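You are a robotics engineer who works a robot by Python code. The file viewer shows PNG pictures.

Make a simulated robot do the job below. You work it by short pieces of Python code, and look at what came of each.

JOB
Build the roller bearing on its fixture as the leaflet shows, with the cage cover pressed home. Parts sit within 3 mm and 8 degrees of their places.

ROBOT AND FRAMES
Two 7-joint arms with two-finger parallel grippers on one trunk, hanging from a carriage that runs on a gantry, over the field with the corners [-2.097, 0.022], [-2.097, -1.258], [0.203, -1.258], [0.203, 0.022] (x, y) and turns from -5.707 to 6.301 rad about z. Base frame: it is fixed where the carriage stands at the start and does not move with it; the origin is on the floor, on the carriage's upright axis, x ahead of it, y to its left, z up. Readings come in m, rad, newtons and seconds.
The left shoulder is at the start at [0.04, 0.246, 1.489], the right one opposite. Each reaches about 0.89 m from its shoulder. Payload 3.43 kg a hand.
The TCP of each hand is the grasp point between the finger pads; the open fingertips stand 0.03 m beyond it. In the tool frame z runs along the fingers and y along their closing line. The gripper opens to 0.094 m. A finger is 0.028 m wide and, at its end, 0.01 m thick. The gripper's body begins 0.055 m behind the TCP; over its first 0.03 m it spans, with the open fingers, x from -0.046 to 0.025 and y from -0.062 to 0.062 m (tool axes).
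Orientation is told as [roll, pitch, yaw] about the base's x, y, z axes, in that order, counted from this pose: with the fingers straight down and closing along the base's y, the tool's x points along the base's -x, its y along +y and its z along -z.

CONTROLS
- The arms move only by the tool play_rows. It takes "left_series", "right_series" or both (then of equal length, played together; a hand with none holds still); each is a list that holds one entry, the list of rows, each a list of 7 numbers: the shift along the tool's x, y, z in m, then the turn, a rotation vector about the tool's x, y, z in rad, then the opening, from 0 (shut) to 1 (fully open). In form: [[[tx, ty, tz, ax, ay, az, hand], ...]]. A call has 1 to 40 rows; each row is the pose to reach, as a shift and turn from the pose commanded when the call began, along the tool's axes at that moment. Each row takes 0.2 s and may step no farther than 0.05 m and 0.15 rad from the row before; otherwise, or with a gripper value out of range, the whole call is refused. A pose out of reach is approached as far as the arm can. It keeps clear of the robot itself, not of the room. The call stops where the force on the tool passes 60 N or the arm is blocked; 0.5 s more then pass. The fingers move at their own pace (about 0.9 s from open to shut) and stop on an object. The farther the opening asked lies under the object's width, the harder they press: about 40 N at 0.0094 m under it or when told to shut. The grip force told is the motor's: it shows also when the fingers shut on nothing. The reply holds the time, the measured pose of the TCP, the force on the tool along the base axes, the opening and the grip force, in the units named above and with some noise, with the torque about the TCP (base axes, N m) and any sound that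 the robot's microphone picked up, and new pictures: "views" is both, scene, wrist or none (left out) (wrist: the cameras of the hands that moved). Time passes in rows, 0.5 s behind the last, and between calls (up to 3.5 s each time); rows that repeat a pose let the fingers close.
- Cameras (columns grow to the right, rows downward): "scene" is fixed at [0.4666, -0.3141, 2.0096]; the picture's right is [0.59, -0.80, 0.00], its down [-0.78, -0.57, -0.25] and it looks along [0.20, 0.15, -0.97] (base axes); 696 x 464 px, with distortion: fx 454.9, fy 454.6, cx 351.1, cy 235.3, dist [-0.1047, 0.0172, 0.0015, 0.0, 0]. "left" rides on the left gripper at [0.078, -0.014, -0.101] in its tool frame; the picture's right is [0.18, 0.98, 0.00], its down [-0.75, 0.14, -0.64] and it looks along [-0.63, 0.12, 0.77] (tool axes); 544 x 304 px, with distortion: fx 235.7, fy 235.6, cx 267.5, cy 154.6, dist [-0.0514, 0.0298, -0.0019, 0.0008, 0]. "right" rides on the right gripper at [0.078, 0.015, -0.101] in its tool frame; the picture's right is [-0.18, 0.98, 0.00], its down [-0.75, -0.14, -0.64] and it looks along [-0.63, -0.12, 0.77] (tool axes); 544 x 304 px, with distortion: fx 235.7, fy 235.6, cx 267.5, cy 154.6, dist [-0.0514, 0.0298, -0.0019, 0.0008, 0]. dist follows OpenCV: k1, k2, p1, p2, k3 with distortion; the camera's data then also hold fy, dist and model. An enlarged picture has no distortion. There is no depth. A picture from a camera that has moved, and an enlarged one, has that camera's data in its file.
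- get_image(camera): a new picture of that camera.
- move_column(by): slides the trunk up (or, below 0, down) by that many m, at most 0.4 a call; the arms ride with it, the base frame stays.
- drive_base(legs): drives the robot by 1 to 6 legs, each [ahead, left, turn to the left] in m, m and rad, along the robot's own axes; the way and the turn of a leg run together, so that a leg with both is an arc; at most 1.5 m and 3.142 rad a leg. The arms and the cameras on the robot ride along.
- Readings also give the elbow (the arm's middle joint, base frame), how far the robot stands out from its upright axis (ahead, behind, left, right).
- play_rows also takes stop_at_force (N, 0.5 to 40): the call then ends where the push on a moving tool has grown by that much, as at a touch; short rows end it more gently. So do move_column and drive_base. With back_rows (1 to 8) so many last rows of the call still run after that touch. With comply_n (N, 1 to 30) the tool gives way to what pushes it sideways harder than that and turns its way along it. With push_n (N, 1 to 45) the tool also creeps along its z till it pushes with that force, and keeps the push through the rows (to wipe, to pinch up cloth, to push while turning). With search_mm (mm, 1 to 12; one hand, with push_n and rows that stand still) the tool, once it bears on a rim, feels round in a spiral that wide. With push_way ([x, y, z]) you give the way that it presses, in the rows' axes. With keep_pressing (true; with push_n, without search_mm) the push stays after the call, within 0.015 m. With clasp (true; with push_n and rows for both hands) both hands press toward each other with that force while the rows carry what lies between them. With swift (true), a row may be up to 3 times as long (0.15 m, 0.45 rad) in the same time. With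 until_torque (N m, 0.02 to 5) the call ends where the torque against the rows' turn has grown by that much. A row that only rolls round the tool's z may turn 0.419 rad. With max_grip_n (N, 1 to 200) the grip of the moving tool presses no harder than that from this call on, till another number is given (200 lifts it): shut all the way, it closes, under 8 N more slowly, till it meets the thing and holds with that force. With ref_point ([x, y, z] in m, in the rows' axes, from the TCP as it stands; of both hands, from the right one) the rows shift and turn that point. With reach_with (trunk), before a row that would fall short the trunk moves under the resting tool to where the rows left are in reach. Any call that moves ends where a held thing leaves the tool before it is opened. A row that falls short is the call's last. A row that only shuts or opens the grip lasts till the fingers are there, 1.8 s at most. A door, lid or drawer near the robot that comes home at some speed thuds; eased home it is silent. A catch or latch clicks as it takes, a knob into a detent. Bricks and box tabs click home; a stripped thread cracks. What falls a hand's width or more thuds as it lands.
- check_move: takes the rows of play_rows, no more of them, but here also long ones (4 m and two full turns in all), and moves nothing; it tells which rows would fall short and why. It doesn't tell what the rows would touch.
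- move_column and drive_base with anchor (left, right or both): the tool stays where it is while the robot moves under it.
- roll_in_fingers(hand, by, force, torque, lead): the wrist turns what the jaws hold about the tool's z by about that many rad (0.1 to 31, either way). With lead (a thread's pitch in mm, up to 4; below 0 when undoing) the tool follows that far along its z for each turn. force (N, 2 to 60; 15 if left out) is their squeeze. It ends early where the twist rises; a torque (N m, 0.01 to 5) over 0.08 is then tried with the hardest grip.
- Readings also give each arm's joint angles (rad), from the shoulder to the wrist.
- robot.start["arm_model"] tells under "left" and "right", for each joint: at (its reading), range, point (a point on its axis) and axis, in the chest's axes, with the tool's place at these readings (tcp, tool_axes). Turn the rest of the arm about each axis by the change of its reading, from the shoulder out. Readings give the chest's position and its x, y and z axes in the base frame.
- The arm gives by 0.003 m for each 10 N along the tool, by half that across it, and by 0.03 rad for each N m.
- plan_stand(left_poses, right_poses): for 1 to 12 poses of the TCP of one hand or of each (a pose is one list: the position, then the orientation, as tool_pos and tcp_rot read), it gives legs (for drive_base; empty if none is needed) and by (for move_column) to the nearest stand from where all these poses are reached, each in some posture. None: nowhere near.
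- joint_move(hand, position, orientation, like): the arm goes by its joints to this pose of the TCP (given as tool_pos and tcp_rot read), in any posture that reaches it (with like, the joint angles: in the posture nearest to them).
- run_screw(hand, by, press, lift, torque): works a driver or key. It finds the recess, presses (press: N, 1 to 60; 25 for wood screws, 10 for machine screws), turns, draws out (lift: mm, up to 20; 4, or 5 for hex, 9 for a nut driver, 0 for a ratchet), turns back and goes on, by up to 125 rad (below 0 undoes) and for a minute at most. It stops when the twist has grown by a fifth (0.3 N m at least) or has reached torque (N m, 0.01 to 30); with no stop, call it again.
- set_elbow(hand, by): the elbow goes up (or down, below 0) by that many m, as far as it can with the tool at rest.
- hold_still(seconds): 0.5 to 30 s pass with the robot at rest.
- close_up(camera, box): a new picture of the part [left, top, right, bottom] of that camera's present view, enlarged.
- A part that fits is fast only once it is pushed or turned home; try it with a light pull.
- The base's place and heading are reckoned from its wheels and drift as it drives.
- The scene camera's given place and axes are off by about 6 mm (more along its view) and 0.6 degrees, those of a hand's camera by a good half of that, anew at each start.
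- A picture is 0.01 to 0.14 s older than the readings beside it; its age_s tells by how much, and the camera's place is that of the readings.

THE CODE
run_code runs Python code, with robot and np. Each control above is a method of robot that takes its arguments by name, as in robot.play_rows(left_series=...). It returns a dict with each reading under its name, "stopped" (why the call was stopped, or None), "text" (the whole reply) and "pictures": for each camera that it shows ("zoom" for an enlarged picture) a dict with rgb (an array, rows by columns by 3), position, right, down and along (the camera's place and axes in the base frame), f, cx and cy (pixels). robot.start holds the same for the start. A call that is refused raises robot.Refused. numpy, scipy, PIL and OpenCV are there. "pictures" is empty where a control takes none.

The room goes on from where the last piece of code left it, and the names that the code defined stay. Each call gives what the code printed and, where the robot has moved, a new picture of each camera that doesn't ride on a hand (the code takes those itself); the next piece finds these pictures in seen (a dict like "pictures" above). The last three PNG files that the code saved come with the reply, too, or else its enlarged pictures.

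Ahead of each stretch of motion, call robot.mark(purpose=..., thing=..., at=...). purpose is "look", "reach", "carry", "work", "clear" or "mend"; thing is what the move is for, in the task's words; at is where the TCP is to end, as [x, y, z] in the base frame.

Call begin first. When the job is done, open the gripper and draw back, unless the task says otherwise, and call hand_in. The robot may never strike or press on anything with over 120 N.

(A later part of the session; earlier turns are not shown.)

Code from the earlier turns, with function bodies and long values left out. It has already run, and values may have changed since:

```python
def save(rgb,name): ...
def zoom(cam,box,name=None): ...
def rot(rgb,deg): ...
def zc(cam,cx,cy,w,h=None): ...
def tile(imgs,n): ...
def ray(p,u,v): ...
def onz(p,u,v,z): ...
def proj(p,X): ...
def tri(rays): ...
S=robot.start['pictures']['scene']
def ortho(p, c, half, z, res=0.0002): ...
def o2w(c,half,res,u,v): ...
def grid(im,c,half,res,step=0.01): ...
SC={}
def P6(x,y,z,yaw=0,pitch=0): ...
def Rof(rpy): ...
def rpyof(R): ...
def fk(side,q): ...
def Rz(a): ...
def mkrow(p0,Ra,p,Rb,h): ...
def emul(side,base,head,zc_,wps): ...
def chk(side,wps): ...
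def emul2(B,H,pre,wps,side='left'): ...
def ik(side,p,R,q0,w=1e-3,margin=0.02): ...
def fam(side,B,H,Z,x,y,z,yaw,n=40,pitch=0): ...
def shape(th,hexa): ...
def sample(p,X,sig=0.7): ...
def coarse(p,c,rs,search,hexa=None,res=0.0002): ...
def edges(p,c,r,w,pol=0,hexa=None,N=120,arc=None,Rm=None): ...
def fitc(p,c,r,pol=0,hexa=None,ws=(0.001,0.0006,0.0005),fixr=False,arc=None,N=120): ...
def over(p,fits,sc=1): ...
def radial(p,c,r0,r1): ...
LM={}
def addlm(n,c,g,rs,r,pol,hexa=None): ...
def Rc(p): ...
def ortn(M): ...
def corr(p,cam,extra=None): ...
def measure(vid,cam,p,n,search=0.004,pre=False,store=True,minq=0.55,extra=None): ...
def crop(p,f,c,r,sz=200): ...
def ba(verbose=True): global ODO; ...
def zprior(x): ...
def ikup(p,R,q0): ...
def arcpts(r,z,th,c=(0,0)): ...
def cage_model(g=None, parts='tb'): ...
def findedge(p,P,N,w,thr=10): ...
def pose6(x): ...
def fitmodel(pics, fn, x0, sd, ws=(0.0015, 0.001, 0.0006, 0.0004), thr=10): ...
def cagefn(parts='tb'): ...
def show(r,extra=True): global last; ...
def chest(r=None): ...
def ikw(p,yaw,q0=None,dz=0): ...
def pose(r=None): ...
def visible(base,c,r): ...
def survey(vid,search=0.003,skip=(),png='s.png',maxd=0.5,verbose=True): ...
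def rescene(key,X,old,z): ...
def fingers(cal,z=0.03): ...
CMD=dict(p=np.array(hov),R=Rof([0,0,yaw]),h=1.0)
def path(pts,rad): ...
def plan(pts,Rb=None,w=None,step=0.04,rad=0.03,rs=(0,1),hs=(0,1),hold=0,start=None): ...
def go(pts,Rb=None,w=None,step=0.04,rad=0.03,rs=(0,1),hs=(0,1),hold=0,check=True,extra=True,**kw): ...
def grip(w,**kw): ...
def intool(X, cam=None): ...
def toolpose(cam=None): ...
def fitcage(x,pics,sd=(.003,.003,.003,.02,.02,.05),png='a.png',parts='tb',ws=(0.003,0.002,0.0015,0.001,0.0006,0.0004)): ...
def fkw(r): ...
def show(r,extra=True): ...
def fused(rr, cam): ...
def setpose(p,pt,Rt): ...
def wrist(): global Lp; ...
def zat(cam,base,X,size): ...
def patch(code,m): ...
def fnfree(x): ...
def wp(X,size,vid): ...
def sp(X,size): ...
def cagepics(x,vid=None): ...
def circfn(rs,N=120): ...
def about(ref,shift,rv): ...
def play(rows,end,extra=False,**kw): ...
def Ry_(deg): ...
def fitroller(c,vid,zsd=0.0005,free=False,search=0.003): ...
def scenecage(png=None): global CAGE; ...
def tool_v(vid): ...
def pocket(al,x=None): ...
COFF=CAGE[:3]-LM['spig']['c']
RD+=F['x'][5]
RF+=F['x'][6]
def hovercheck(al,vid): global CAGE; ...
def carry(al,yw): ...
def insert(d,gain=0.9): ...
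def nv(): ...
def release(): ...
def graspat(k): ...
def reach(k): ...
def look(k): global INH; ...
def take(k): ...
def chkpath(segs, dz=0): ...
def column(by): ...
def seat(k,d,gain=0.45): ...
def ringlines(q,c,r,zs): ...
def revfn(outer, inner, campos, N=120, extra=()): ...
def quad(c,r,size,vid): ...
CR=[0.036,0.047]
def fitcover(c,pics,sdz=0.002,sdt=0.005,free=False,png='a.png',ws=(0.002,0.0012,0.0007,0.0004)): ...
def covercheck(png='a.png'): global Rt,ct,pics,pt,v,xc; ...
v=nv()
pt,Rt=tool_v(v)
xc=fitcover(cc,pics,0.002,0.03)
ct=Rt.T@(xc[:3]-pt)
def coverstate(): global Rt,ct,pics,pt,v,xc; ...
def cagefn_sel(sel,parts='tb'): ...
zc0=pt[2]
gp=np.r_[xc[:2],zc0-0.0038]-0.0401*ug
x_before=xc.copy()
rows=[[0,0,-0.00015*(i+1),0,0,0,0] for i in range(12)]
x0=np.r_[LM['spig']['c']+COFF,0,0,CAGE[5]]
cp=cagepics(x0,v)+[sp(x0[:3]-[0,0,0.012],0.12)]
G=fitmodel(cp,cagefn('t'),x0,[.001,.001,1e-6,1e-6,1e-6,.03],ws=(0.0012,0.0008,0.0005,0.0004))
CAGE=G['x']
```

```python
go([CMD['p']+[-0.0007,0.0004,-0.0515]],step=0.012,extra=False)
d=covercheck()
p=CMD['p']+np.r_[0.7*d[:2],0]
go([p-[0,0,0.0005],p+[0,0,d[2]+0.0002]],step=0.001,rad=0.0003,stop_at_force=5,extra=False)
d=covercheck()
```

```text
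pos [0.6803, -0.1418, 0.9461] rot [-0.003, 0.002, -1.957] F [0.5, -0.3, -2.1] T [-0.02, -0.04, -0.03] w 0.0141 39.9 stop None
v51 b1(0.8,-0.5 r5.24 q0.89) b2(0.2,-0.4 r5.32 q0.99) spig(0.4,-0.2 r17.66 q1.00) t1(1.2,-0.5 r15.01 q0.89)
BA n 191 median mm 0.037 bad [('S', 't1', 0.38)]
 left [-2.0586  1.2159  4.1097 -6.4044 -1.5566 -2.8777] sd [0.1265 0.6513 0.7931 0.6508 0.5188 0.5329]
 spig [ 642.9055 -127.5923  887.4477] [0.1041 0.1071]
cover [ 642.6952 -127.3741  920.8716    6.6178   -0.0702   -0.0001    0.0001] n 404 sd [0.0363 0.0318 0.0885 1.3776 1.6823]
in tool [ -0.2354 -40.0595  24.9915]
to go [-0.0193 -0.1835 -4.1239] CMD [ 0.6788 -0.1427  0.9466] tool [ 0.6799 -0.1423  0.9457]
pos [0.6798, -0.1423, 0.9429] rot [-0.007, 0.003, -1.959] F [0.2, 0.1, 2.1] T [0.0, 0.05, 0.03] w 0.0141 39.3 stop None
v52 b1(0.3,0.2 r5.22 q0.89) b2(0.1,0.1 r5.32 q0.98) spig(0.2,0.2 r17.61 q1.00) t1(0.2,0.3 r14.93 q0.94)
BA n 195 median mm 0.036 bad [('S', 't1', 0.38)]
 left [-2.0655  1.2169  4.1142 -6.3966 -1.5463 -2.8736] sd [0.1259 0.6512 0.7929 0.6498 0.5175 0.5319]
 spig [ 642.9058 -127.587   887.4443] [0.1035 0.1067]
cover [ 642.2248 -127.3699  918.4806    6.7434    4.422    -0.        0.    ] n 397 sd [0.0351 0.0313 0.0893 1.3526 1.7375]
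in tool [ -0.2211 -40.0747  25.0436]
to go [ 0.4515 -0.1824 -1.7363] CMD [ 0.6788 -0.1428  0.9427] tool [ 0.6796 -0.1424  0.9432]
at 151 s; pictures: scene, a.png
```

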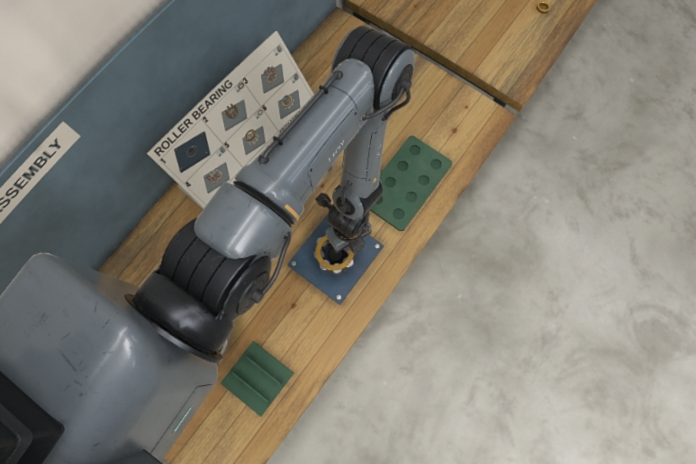

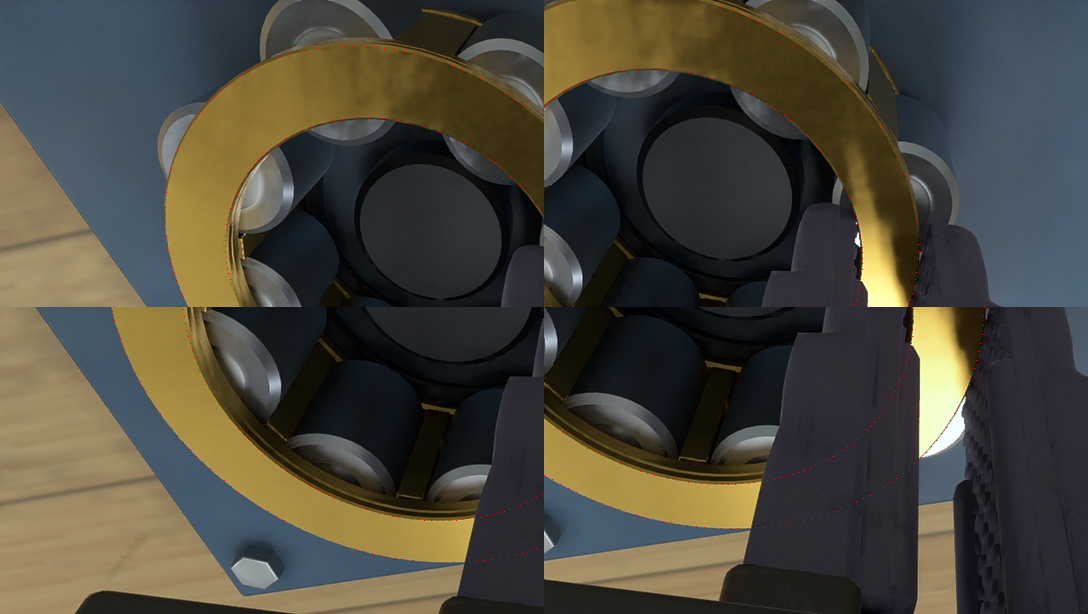

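```python
cc=xc[:3].copy();tp=CMD['p'].copy();tp[:2]+=(LM['spig']['c']+COFF-pt)[:2];ztouch=0.949
robot.mark(purpose='work',thing='cage cover',at=[float(tp[0]),float(tp[1]),0.9478])
h=0.022/0.094
play([[0,0,-0.001,0,0,0,0],[0,0,-0.001,0,0,0,h]],dict(p=CMD['p']+[0,0,0.001],R=CMD['R'],h=h))
go([np.r_[CMD['p'][:2],ztouch+0.008],np.r_[tp[:2],ztouch+0.008],np.r_[tp[:2],ztouch+0.002]],w=0.075,step=0.012,rad=0.003,hs=(0.25,0.75),extra=False)
coverstate()
assert np.linalg.norm(ct[:2])<0.002 and np.linalg.norm((LM['spig']['c']+COFF-xc[:3])[:2])<0.001
r=play([[0,0,0,0,0,0,CMD['h']]]*8,dict(CMD),push_n=44)
coverstate();zc0=pt[2]
CMD['p'][2]=zc0-r['left_ft_force'][2]/3600
go([np.r_[CMD['p'][:2],zc0+0.006]],step=0.006,extra=False)
assert pose()[0][2]>zc0+0.002
grip(0.038)
coverstate()
```

```text
pos [0.6789, -0.142, 0.9416] rot [-0.007, 0.003, -1.959] F [-0.1, -0.4, 0.5] T [-0.01, 0.0, -0.02] w 0.0216 0.1 stop None
  >> heard: snap
pos [0.6442, -0.1267, 0.9507] rot [-0.005, 0.001, -1.958] F [-0.6, -0.3, 0.3] T [-0.01, -0.01, 0.01] w 0.075 0.1 stop None
BA n 198 median mm 0.035 bad [('S', 't1', 0.38)]
 left [-2.0763  1.2146  4.105  -6.3894 -1.5661 -2.8727] sd [0.1255 0.6512 0.7929 0.6488 0.5162 0.5311]
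 spig [ 642.9252 -127.5814  887.4595] [0.1029 0.1061]
cover [ 642.8272 -127.611   917.4408    2.6058    0.6679   -0.        0.    ] n 418 sd [0.0252 0.0332 0.0774 1.5365 1.495 ]
in tool [-0.1164  0.6106 33.2715] to go [-0.1315  0.0643 -0.6813] CMD [ 0.6419 -0.128   0.951 ] [ 0.6425 -0.1274  0.9507]
pos [0.6428, -0.1284, 0.948] rot [0.0, 0.0, -1.958] F [-3.4, -0.8, 43.6] T [-0.1, -0.16, 0.0] w 0.0746 0.1 stop None
BA n 201 median mm 0.036 bad [('S', 't1', 0.38)]
 left [-2.0671  1.214   4.0915 -6.407  -1.5635 -2.8996] sd [0.1251 0.6512 0.7926 0.648  0.5151 0.5304]
 spig [ 642.9263 -127.5948  887.4677] [0.1023 0.1056]
cover [ 642.7282 -127.7145  917.2329    2.4028    0.3806   -0.        0.    ] n 419 sd [0.025  0.0337 0.078  1.5226 1.4693]
in tool [ 0.1908 -0.4986 30.8573] to go [-0.0314  0.1545 -0.4652] CMD [ 0.6419 -0.128   0.9477] [ 0.6432 -0.1281  0.9481]
pos [0.6414, -0.1269, 0.9518] rot [-0.007, 0.003, -1.957] F [0.1, -0.4, -0.9] T [0.0, 0.01, 0.01] w 0.0748 0.0 stop None
pos [0.6414, -0.1268, 0.9521] rot [-0.007, 0.003, -1.957] F [-0.1, 0.3, 0.4] T [0.01, 0.03, 0.01] w 0.038 0.0 stop None
BA n 204 median mm 0.036 bad [('S', 't1', 0.38)]
 left [-2.0658  1.2147  4.0993 -6.4186 -1.561  -2.89  ] sd [0.1248 0.6512 0.7926 0.6477 0.5145 0.53  ]
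 spig [ 642.9169 -127.591   887.4561] [0.1017 0.1051]
cover [ 642.7552 -127.6535  917.2697    3.0083    1.553     0.       -0.    ] n 374 sd [0.023  0.0321 0.0823 1.6688 1.738 ]
in tool [ 0.2989  0.7618 34.7622] to go [-0.0678  0.0972 -0.5136] CMD [ 0.6419 -0.128   0.9541] [ 0.6421 -0.1277  0.952 ]
at 158 s; pictures: scene, a.png
```

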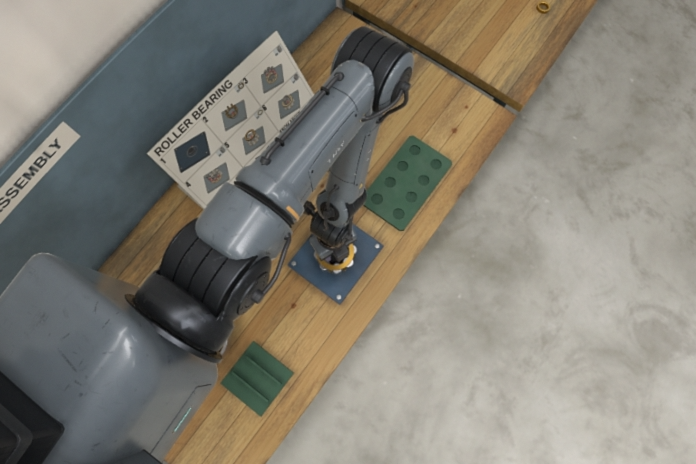

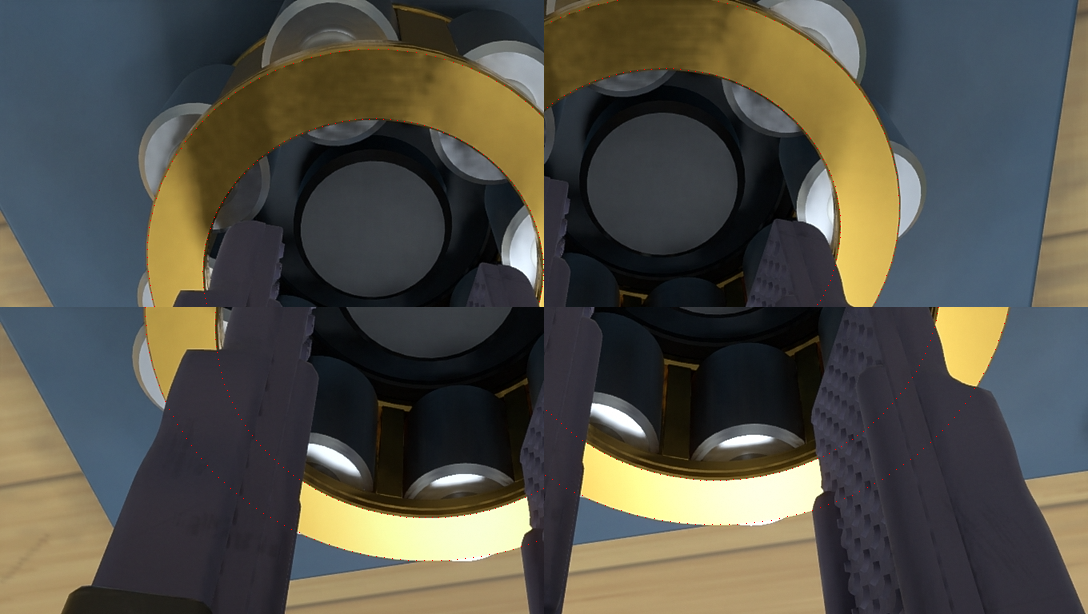

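```python
mv=Rt@((ct-np.array([0,0,0.0266]))*[0.6,0.6,1])
robot.mark(purpose='work',thing='cage cover',at=(pt+mv).tolist())
CMD['p'][2]=pt[2]
go([CMD['p']+mv],step=0.003,extra=False)
coverstate()
assert 0.0256<ct[2]<0.028 and abs(ct[1])<0.0012
grip(0.052,max_grip_n=25)
coverstate();x_before=xc.copy()
```

```text
pos [0.6437, -0.1276, 0.9436] rot [-0.007, 0.003, -1.957] F [0.1, -0.3, -0.4] T [-0.02, 0.03, 0.03] w 0.038 0.1 stop None
BA n 207 median mm 0.036 bad [('S', 't1', 0.38)]
 left [-2.0718  1.2152  4.1001 -6.4285 -1.564  -2.8806] sd [0.1245 0.6511 0.7925 0.6475 0.5141 0.5298]
 spig [ 642.9182 -127.5834  887.4506] [0.1012 0.1047]
cover [ 642.7682 -127.6097  917.5269    7.2265    2.0175   -0.        0.    ] n 384 sd [0.0247 0.0354 0.0855 1.6148 1.726 ]
in tool [ 0.0061 -0.5587 26.0692] to go [-0.0796  0.0611 -0.7763] CMD [ 0.6423 -0.128   0.9439] [ 0.6434 -0.1279  0.9436]
pos [0.6432, -0.1274, 0.9437] rot [-0.006, 0.003, -1.955] F [-1.8, 0.9, -0.4] T [0.1, 0.03, 0.02] w 0.047 0.1 stop None
BA n 210 median mm 0.036 bad [('S', 't1', 0.38)]
 left [-2.0714  1.217   4.1027 -6.4322 -1.5678 -2.871 ] sd [0.1243 0.6511 0.7925 0.6473 0.5136 0.5295]
 spig [ 642.914  -127.5812  887.4475] [0.1007 0.1042]
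cover [ 642.7714 -127.7118  917.2581    2.6102   -0.1519   -0.       -0.    ] n 370 sd [0.0257 0.0371 0.0876 1.6229 1.5411]
in tool [-0.0821  0.1242 26.319 ] to go [-0.087   0.1653 -0.5106] CMD [ 0.6423 -0.128   0.9439] [ 0.6428 -0.1277  0.9436]
at 165 s; pictures: scene, a.png
```

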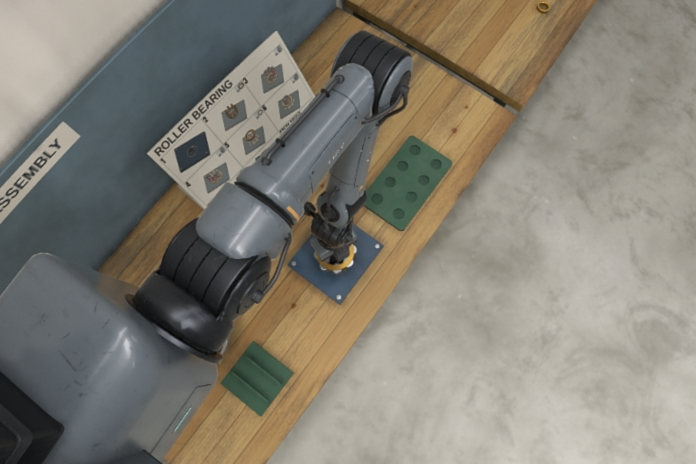

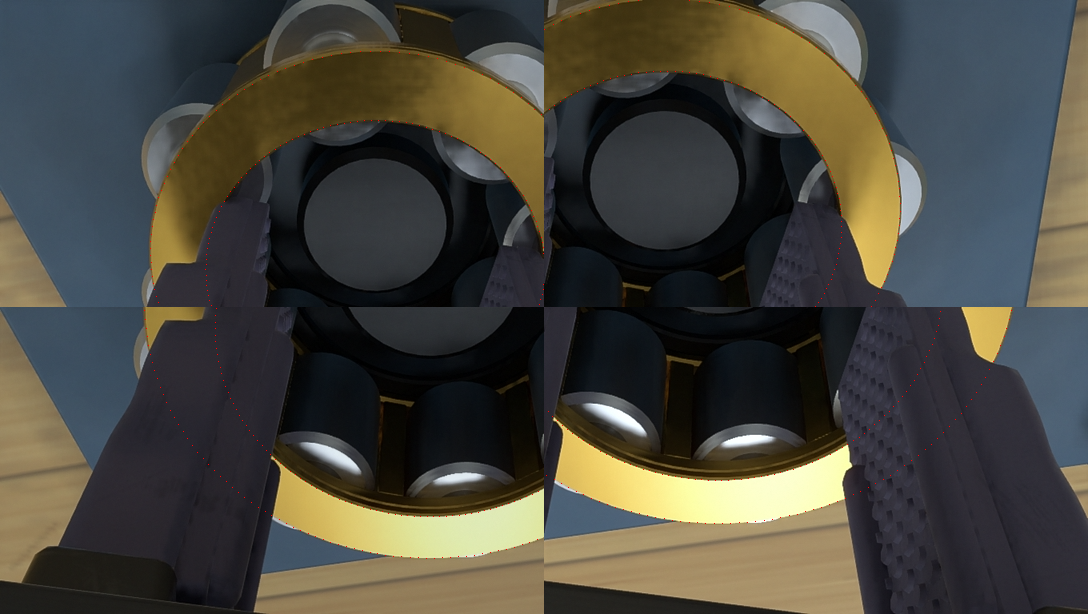

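```python
for i in range(4):
    h=CMD['h'];s_=0.0005
    r=play([[0,0,-s_/2,0,0,0,h]]+[[0,0,-s_,0,0,0,h]]*3,dict(CMD,p=CMD['p']+[0,0,s_]))
    if 'pop' in r['text'] or r['left_ft_force'][2]<-3.6: break
coverstate();print('change',(xc-x_before)[:5]*1e3)
```

```text
pos [0.6432, -0.1274, 0.9437] rot [-0.006, 0.003, -1.955] F [0.8, 2.5, -0.3] T [-0.04, 0.08, 0.04] w 0.047 0.1 stop None
pos [0.6432, -0.1274, 0.9437] rot [-0.006, 0.003, -1.955] F [1.3, 2.7, -3.4] T [0.02, 0.09, 0.05] w 0.047 0.0 stop None
pos [0.6421, -0.1285, 0.9448] rot [-0.005, 0.002, -1.96] F [0.0, 1.2, -1.8] T [0.03, -0.02, 0.01] w 0.0469 0.1 stop None
  >> heard: pop
BA n 213 median mm 0.036 bad [('S', 't1', 0.38)]
 left [-2.0684  1.2181  4.1022 -6.4353 -1.5396 -2.8754] sd [0.1241 0.6511 0.7924 0.6471 0.5132 0.5292]
 spig [ 642.9082 -127.5868  887.4427] [0.1002 0.1038]
cover [ 642.3604 -128.2101  918.5571    2.5555   -0.2834   -0.        0.    ] n 368 sd [0.0273 0.0427 0.0993 1.7201 1.5642]
in tool [-0.0824  0.1324 26.3377] to go [ 0.3183  0.658  -1.8144] CMD [ 0.6423 -0.128   0.9454] [ 0.6424 -0.1282  0.9449]
change [-0.4111 -0.4983  1.299  -0.0547 -0.1314]
at 167 s; pictures: scene, a.png
```

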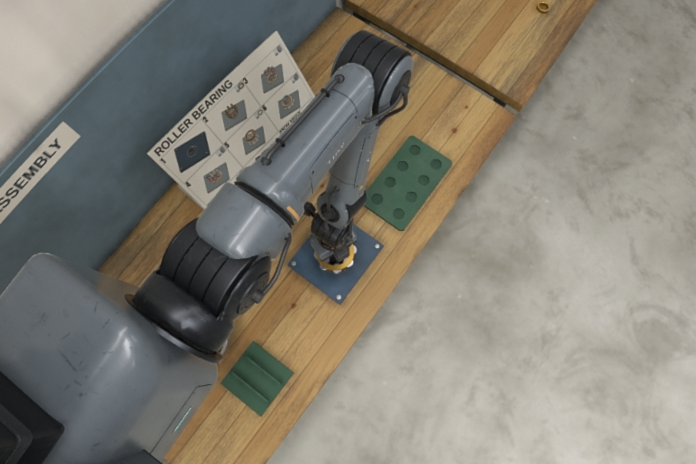

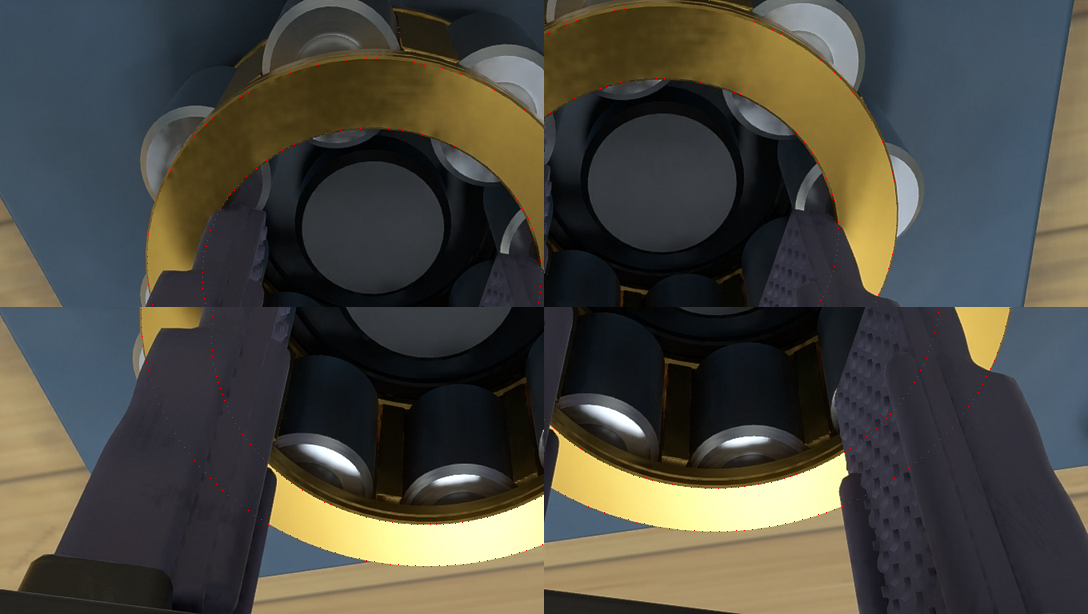

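```python
robot.mark(purpose='mend',thing='cage cover',at=[0.6427,-0.1277,0.9436])
go([CMD['p']+[0,0,0.02]],step=0.007,extra=False)
d=covercheck()
x0=np.r_[LM['spig']['c']+COFF,0,0,CAGE[5]];cp=cagepics(x0,v)+[sp(x0[:3]-[0,0,0.012],0.12)]
G=fitmodel(cp,cagefn('t'),x0,[.001,.001,1e-6,1e-6,1e-6,.03],ws=(0.0012,0.0008,0.0005,0.0004))
print('cage off',(G['x'][:3]-LM['spig']['c'])*1e3,np.degrees(G['x'][5]),G['n'])
if G['n']>120: CAGE=G['x'];COFF[:2]=(CAGE[:3]-LM['spig']['c'])[:2]
d=LM['spig']['c']+COFF+[0,0,0.005]-xc[:3]
go([CMD['p']+np.r_[0.6*d[:2],d[2]+0.004]],step=0.006,extra=False)
d=covercheck()
```

```text
pos [0.6433, -0.1273, 0.9639] rot [-0.005, 0.002, -1.96] F [0.2, -0.9, -1.7] T [0.0, -0.03, 0.01] w 0.0469 0.1 stop None
v59 b1(-0.8,1.0 r5.23 q0.93) spig(-0.5,0.9 r17.55 q1.00) t1(-0.9,0.9 r14.90 q0.93)
BA n 216 median mm 0.036 bad [('S', 't1', 0.38)]
 left [-2.0691  1.217   4.1157 -6.4627 -1.5232 -2.8693] sd [0.1239 0.6511 0.7923 0.6467 0.5127 0.529 ]
 spig [ 642.8954 -127.5794  887.4246] [0.0998 0.1035]
cover [ 643.7659 -128.016   938.1194    3.0929   -0.972    -0.0001    0.    ] n 374 sd [0.0268 0.0381 0.0835 1.6302 1.6062]
in tool [-0.1311  0.1698 26.3475]
to go [ -1.1001   0.4713 -21.3948] CMD [ 0.6423 -0.128   0.9654] tool [ 0.6438 -0.1279  0.9645]
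cage off [-0.2743  0.0216 24.3   ] -23.673121222228968 156
pos [0.6417, -0.1265, 0.9469] rot [-0.005, 0.002, -1.96] F [0.2, 0.4, -1.1] T [-0.01, 0.02, -0.01] w 0.0469 0.1 stop None
v60 b1(-0.5,1.3 r5.22 q0.88) spig(-0.1,1.1 r17.54 q1.00) t1(-0.8,1.2 r14.85 q0.94)
BA n 219 median mm 0.036 bad [('S', 't1', 0.38)]
 left [-2.0733  1.2181  4.1245 -6.4818 -1.5168 -2.8571] sd [0.1237 0.651  0.7923 0.6465 0.5123 0.5288]
 spig [ 642.8866 -127.5686  887.4059] [0.0994 0.1031]
cover [ 641.6901 -127.3924  921.3139    3.1219   -1.0772   -0.        0.    ] n 363 sd [0.027  0.0385 0.0912 1.662  1.5834]
in tool [-0.0959  0.1228 26.2877]
to go [ 0.9223 -0.1545 -4.608 ] CMD [ 0.6417 -0.1277  0.948 ] tool [ 0.6418 -0.1273  0.9476]
at 170 s; pictures: scene, a.png
```

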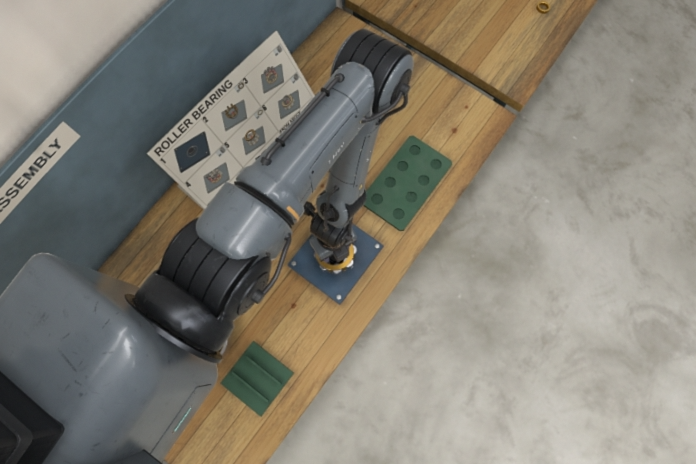

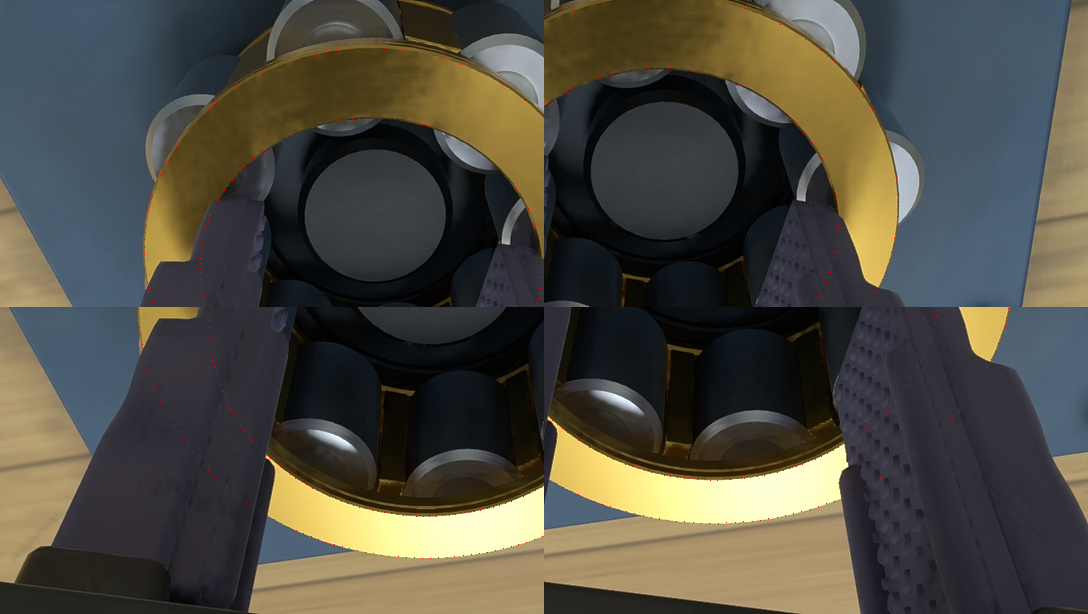

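```python
robot.mark(purpose='work',thing='cage cover',at=[0.6427,-0.1277,0.9436])
p=CMD['p']+np.r_[0.6*d[:2],0]
go([p-[0,0,0.0005],p-[0,0,0.0038]],step=0.0012,rad=0.0003,hold=2,extra=False)
coverstate()
assert np.linalg.norm((LM['spig']['c']+COFF-xc[:3])[:2])<0.001
for i in range(6):
    if 'snap' in last['text'] or last['left_ft_force'][2]>16: break
    h=CMD['h'];s_=0.0008
    r=play([[0,0,s_,0,0,0,h]]*3,dict(CMD,p=CMD['p']-[0,0,s_]))
coverstate()
```

```text
pos [0.6441, -0.1278, 0.9437] rot [-0.005, 0.002, -1.96] F [-0.7, -0.2, 2.8] T [-0.01, 0.01, -0.02] w 0.0469 0.0 stop None
BA n 222 median mm 0.037 bad [('S', 't1', 0.38)]
 left [-2.0797  1.2168  4.1199 -6.4909 -1.4957 -2.8613] sd [0.1235 0.651  0.7922 0.6464 0.5119 0.5286]
 spig [ 642.8917 -127.5668  887.4019] [0.0989 0.1028]
cover [ 643.1477 -127.5696  920.0868  -24.536    37.6947    0.       -0.    ] n 230 sd [0.0321 0.0452 0.1135 2.2169 2.7228]
in tool [ 0.0463 -0.0343 24.3227] to go [-0.5303  0.0244 -3.3849] CMD [ 0.6422 -0.1278  0.9442] [ 0.6433 -0.1277  0.9444]
pos [0.6445, -0.1277, 0.9431] rot [-0.007, 0.001, -1.958] F [-1.3, -0.5, 3.3] T [0.1, -0.01, 0.02] w 0.0469 0.1 stop None
  >> heard: snap
BA n 225 median mm 0.037 bad [('S', 't1', 0.37)]
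 left [-2.086   1.2135  4.1163 -6.4947 -1.4891 -2.8596] sd [0.1233 0.651  0.7922 0.6463 0.5116 0.5284]
 spig [ 642.9001 -127.5653  887.4019] [0.0986 0.1024]
cover [ 642.9783 -127.6975  917.2854    2.9074    0.4236   -0.        0.    ] n 367 sd [0.0267 0.0401 0.0955 1.7595 1.5652]
in tool [-0.0862  0.1267 26.3097] to go [-0.3525  0.1538 -0.5835] CMD [ 0.6422 -0.1278  0.9434] [ 0.6431 -0.1277  0.9436]
at 173 s; pictures: scene, a.png
```

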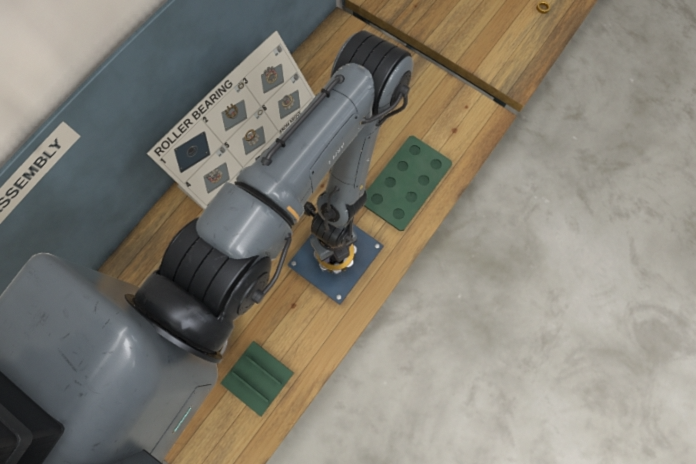

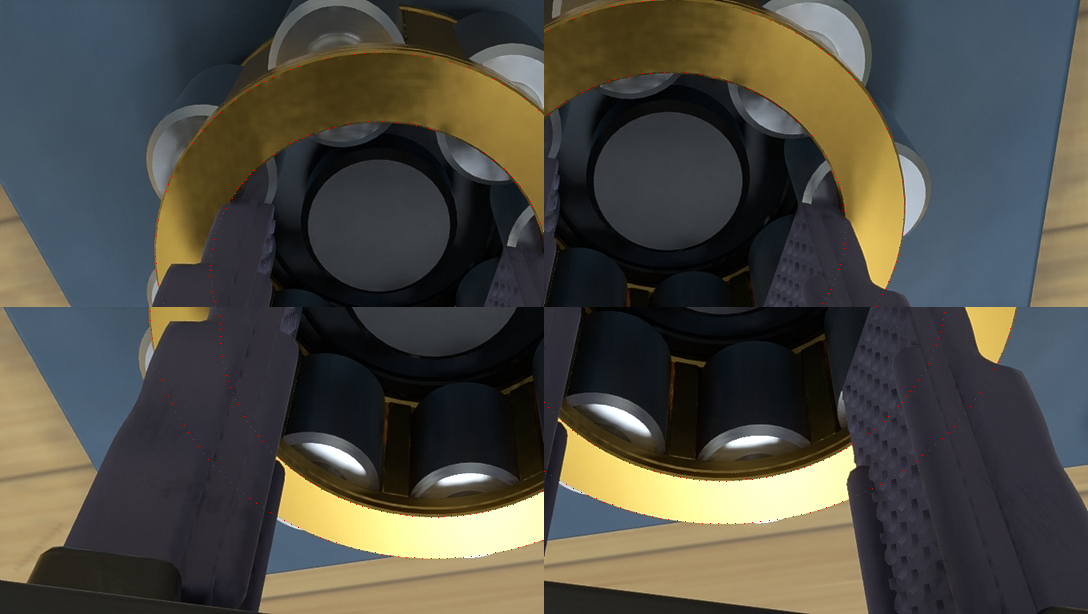

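```python
x_before=xc.copy();h=CMD['h']
r=play([[0,0,0.001,0,0,0,h],[0,0,0.002,0,0,0,h],[0,0,0.002,0,0,0,h],[0,0,0.001,0,0,0,h],[0,0,0,0,0,0,h]]+[[0,0,-0.0006,0,0,0,h]]*3,dict(CMD,p=CMD['p']+[0,0,0.0006]))
for i in range(4):
    if 'pop' in r['text'] or r['left_ft_force'][2]<-1.5: break
    s_=float(np.clip((r['left_ft_force'][2]+2)/5000,0.0002,0.0005))
    r=play([[0,0,-s_,0,0,0,h]]*3,dict(CMD,p=CMD['p']+[0,0,s_]))
coverstate();print('change',(xc-x_before)[:5]*1e3)
```

```text
pos [0.6445, -0.1277, 0.9431] rot [-0.007, 0.001, -1.958] F [-1.1, 1.9, 0.0] T [-0.04, -0.01, 0.01] w 0.0469 0.1 stop None
pos [0.6445, -0.1277, 0.9431] rot [-0.007, 0.001, -1.958] F [-0.8, 0.9, 0.9] T [0.07, 0.03, 0.02] w 0.0469 0.1 stop None
pos [0.6445, -0.1277, 0.9431] rot [-0.007, 0.001, -1.958] F [0.4, 0.5, -2.8] T [0.04, 0.06, 0.01] w 0.0469 0.1 stop None
BA n 228 median mm 0.037 bad [('S', 't1', 0.37)]
 left [-2.0909  1.2112  4.1133 -6.497  -1.484  -2.8529] sd [0.1231 0.651  0.7921 0.6461 0.5113 0.5282]
 spig [ 642.9066 -127.5648  887.4027] [0.0982 0.1021]
cover [ 642.9885 -127.7231  917.2375    2.3276    0.7118   -0.        0.    ] n 362 sd [0.0268 0.0397 0.095  1.7432 1.5826]
in tool [-0.0862  0.1257 26.337 ] to go [-0.3562  0.1799 -0.5349] CMD [ 0.6422 -0.1278  0.9449] [ 0.6431 -0.1277  0.9436]
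change [ 0.0102 -0.0256 -0.0479 -0.5798  0.2882]
at 176 s; pictures: scene, a.png
```

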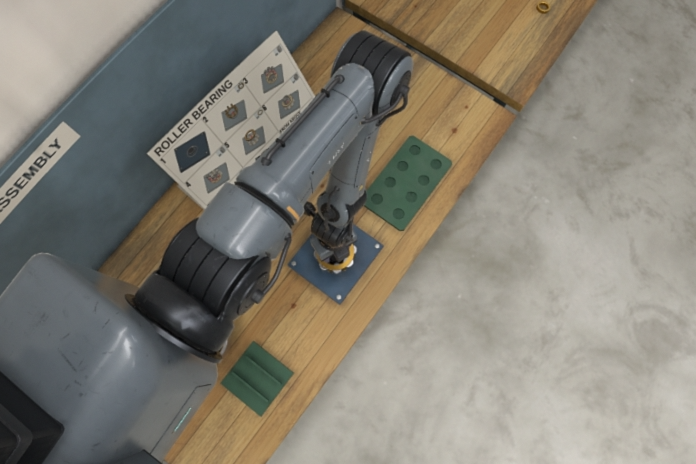

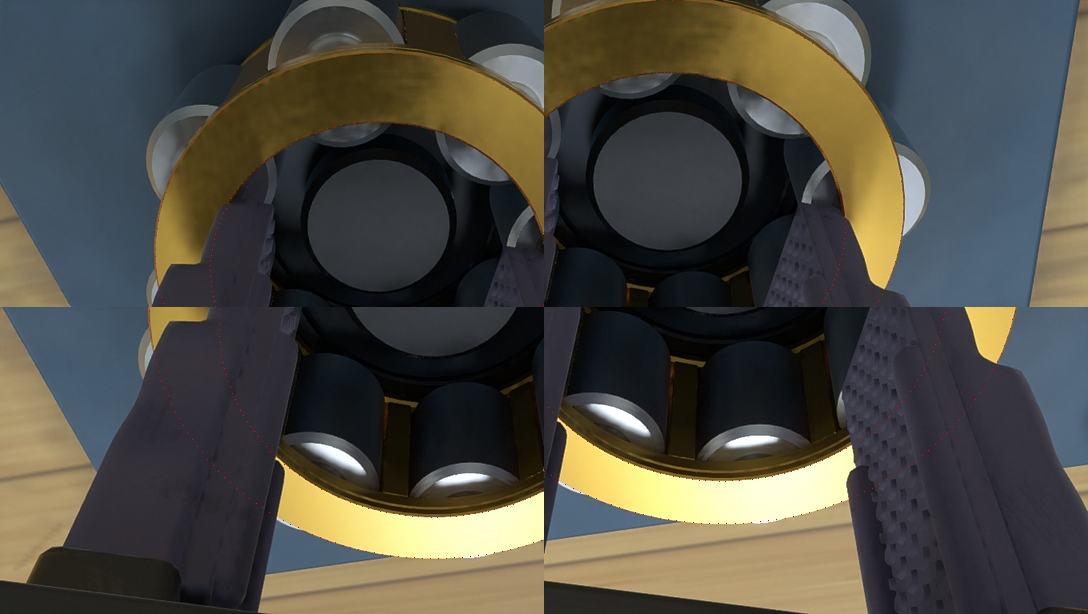

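```python
HOME=xc[:3]-LM['spig']['c'];COFF[:2]=HOME[:2]
Sc=corr(S,'scene');tab=LM['r0']['c'][2]-0.0323
A=onz(Sc,225,228,tab+0.003);Bq=onz(Sc,330,121,tab+0.003)
for z in (1.0,1.05,1.1,1.15):
    C_=onz(Sc,147,153,z);D_=onz(Sc,277,30,z);print(z,C_,D_,np.linalg.norm(C_-D_))
print(A,Bq,np.linalg.norm(A-Bq),'table',tab,'inner',LM['inner']['c'],'outer',LM['outer']['c'])
qs=corr(SC['inner'],'scene');c=LM['inner']['c']
F=fitmodel([qs],circfn([(0.02145,0),(0.0259,0)]),np.r_[c,0,0,0,0],[.001,.001,1e-6,1e-6,1e-6,.001,.001],ws=(0.0007,0.0004));print(F['x']*1e3,F['n'])
IR=[0.02145+F['x'][5],0.0259+F['x'][6]]
print(radial(qs,c-[0,0,0.0015],0.018,0.021),radial(qs,c-[0,0,0.002],0.0265,0.030))
qo=corr(SC['outer'],'scene');c=LM['outer']['c']
print(radial(qo,c,0.054,0.064),radial(qo,c-[0,0,0.0025],0.053,0.057),radial(qo,c-[0,0,0.001],0.0625,0.065))
```

```text
1.0 [0.5482 0.3896 1.    ] [1.0274 0.3608 1.    ] 0.4801120958986978
1.05 [0.5436 0.3548 1.05  ] [0.9993 0.3274 1.05  ] 0.4564617089785128
1.1 [0.5391 0.32   1.1   ] [0.9711 0.294  1.1   ] 0.4328113220583278
1.15 [0.5346 0.2852 1.15  ] [0.943  0.2606 1.15  ] 0.4091609351381429
[0.5276 0.1558 0.8622] [0.9474 0.1244 0.8622] 0.4208998655794882 table 0.8591665388667312 inner [0.836  0.0566 0.9013] outer [0.2754 0.0036 0.8965]
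[836.0307  56.5307 901.2748   0.      -0.       0.0376   0.1367] 209
[(np.float64(19.95), 2.6)] [(np.float64(28.05), 1.8)]
[(np.float64(57.55), 2.9), (np.float64(62.3), 2.0)] [(np.float64(55.1), 1.5)] [(np.float64(63.8), 0.6)]
at 176 s; pictures: none, as the robot has not moved
```

```python
robot.mark(purpose='clear',thing='cage cover',at=[0.6428,-0.1277,0.965])
h=0.036/0.094
r=play([[0,0,0.001,0,0,0,CMD['h']],[0,0,0.001,0,0,0,h]],dict(p=CMD['p']-[0,0,0.001],R=CMD['R'],h=h))
assert 'pop' not in r['text']
CMD['R']=Rof([-0.004,0.002,-1.959]);CMD['p']=CMD['p']+[0.0005,0.0002,-0.0005]
gi=LM['inner']['c']+[0,0,0.015]
robot.mark(purpose='reach',thing='inner ring',at=gi.tolist())
go([np.r_[CMD['p'][:2],0.978],gi+[0,0,0.05],gi+[0,0,0.022]],Ry_(-112.5),w=0.0,rad=0.02,rs=(0.15,0.8),hs=(0.1,0.6))
def fitring(c,rs,pics,sdz=0.0005,sdt=0.003,png='a.png',ws=(0.002,0.0012,0.0007,0.0004)):
    fn=circfn([(rs[0],0),(rs[1],0)],180)
    F=fitmodel(pics,fn,np.r_[c,0,0][:5],[.002,.002,sdz,sdt,sdt],ws=ws)
    print('ring',F['x']*1e3,'n',F['n'],'sd',F['sd'][:5]*1e3)
    if png: save(tile([over(q,[proj(q,fn(F['x'])[0])]) for q in pics],2),png)
    return F['x']
v=nv();survey(v,png=None);ba(False);pt,Rt=tool_v(v)
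xi=fitring(LM['inner']['c'],IR,quad(LM['inner']['c'],0.026,0.035,v),0.0001);it=Rt.T@(xi[:3]-pt);print('in tool',it*1e3)
qs=sp(LM['spig']['c']+HOME,0.12);save(over(qs,[],2),'c.png')
```

```text
pos [0.6446, -0.1282, 0.9432] rot [-0.005, -0.001, -1.956] F [0.8, 0.4, -0.2] T [-0.01, -0.02, -0.01] w 0.0364 0.0 stop None
pos [0.8359, 0.0555, 0.9397] rot [0.0, 0.001, -1.962] F [0.0, -0.3, 0.0] T [0.0, -0.05, -0.02] w 0.0 0.0 stop None
  q [-0.262, 1.527, -1.84, 1.433, 0.532, 0.079, 1.178] elb [0.781, -0.0879, 1.4478] chest [0.1972, -0.1007, 1.4892] t 179.5
v64 t6(-1.1,1.2 r14.83 q0.78)
BA n 229 median mm 0.037 bad [('S', 't1', 0.38)]
 left [-2.0961  1.1945  4.1287 -6.5702 -1.4108 -2.9173] sd [0.1226 0.6507 0.7918 0.6436 0.5077 0.5253]
 spig [ 642.9024 -127.5702  887.3782] [0.0979 0.1016]
ring [835.4999  56.3153 901.1822   0.4774  -0.5148] n 447 sd [0.0147 0.0342 0.0632 2.2155 1.8789]
in tool [ 0.3946 -1.0665 38.7105]
at 179 s; pictures: scene, a.png, c.png
```

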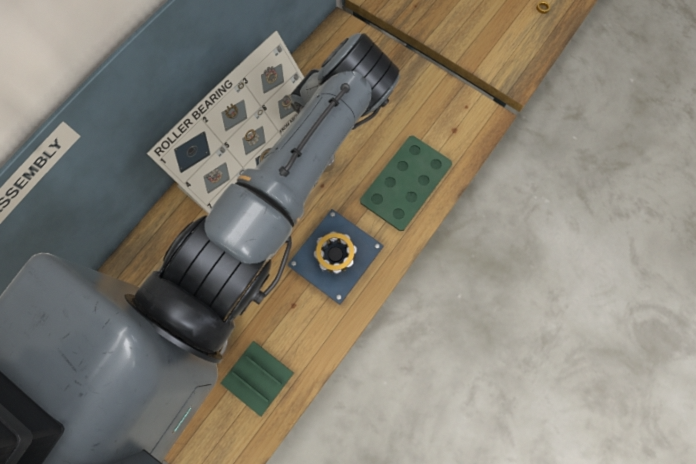

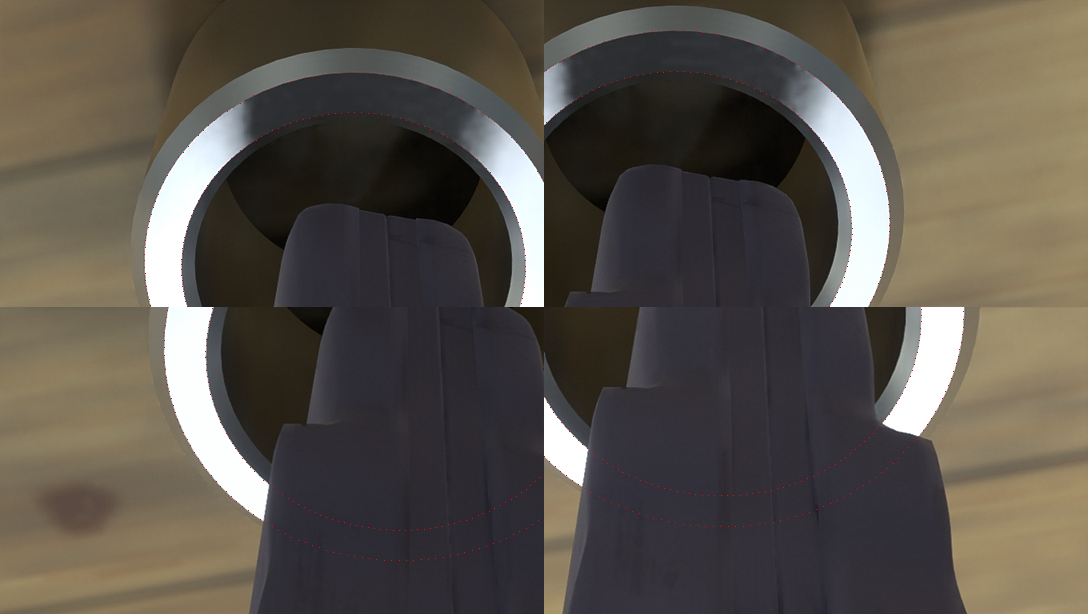

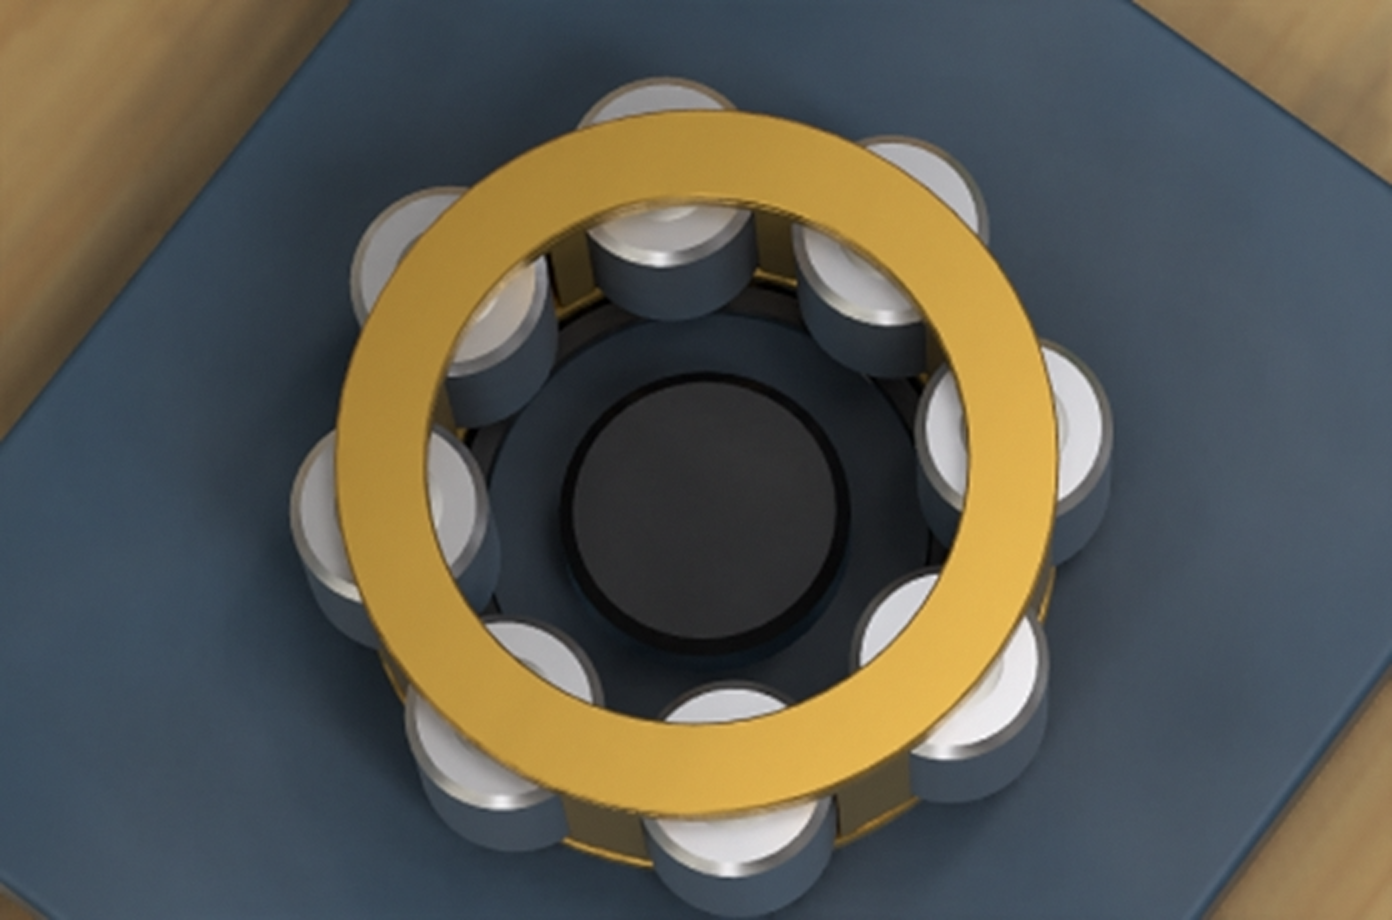

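```python
F=fitmodel([qs],circfn([(CR[0],0),(CR[1],0)],180),np.r_[LM['spig']['c']+HOME,0,0],[.002,.002,1e-6,1e-6,1e-6]);print('scene cover off',(F['x'][:3]-LM['spig']['c'])*1e3,F['n'])
mv=Rt@((it-np.array([0,0,0.016]))*[0.6,0.6,1])
go([CMD['p']+np.r_[mv[:2],-0.005],CMD['p']+mv],step=0.008,rad=0.002,extra=False)
assert abs(last['left_ft_force'][2])<3
grip(0.021,max_grip_n=38);LM['inner']['live']=False
wrist();v=nv();pt,Rt=tool_v(v)
xi=fitring(pt+Rt@[0,0,0.016],IR,quad(LM['inner']['c'],0.026,0.035,v),0.001,0.01);it=Rt.T@(xi[:3]-pt);print('in tool',it*1e3)
```

```text
scene cover off [ 0.2508  0.1851 29.8349] 208
pos [0.8379, 0.0566, 0.9149] rot [0.002, 0.001, -1.962] F [-0.3, 0.0, 0.2] T [-0.01, -0.01, 0.02] w 0.0 0.2 stop None
pos [0.8381, 0.0564, 0.9148] rot [0.0, 0.001, -1.962] F [0.9, 0.2, -0.8] T [0.03, 0.03, -0.02] w 0.0141 0.0 stop None
ring [837.4337  56.2225 900.7088   0.2203  -0.2553] n 323 sd [0.0274 0.0674 0.1218 2.205  3.5513]
in tool [ 0.0681 -0.2735 14.3786]
at 189 s; pictures: scene, a.png
```

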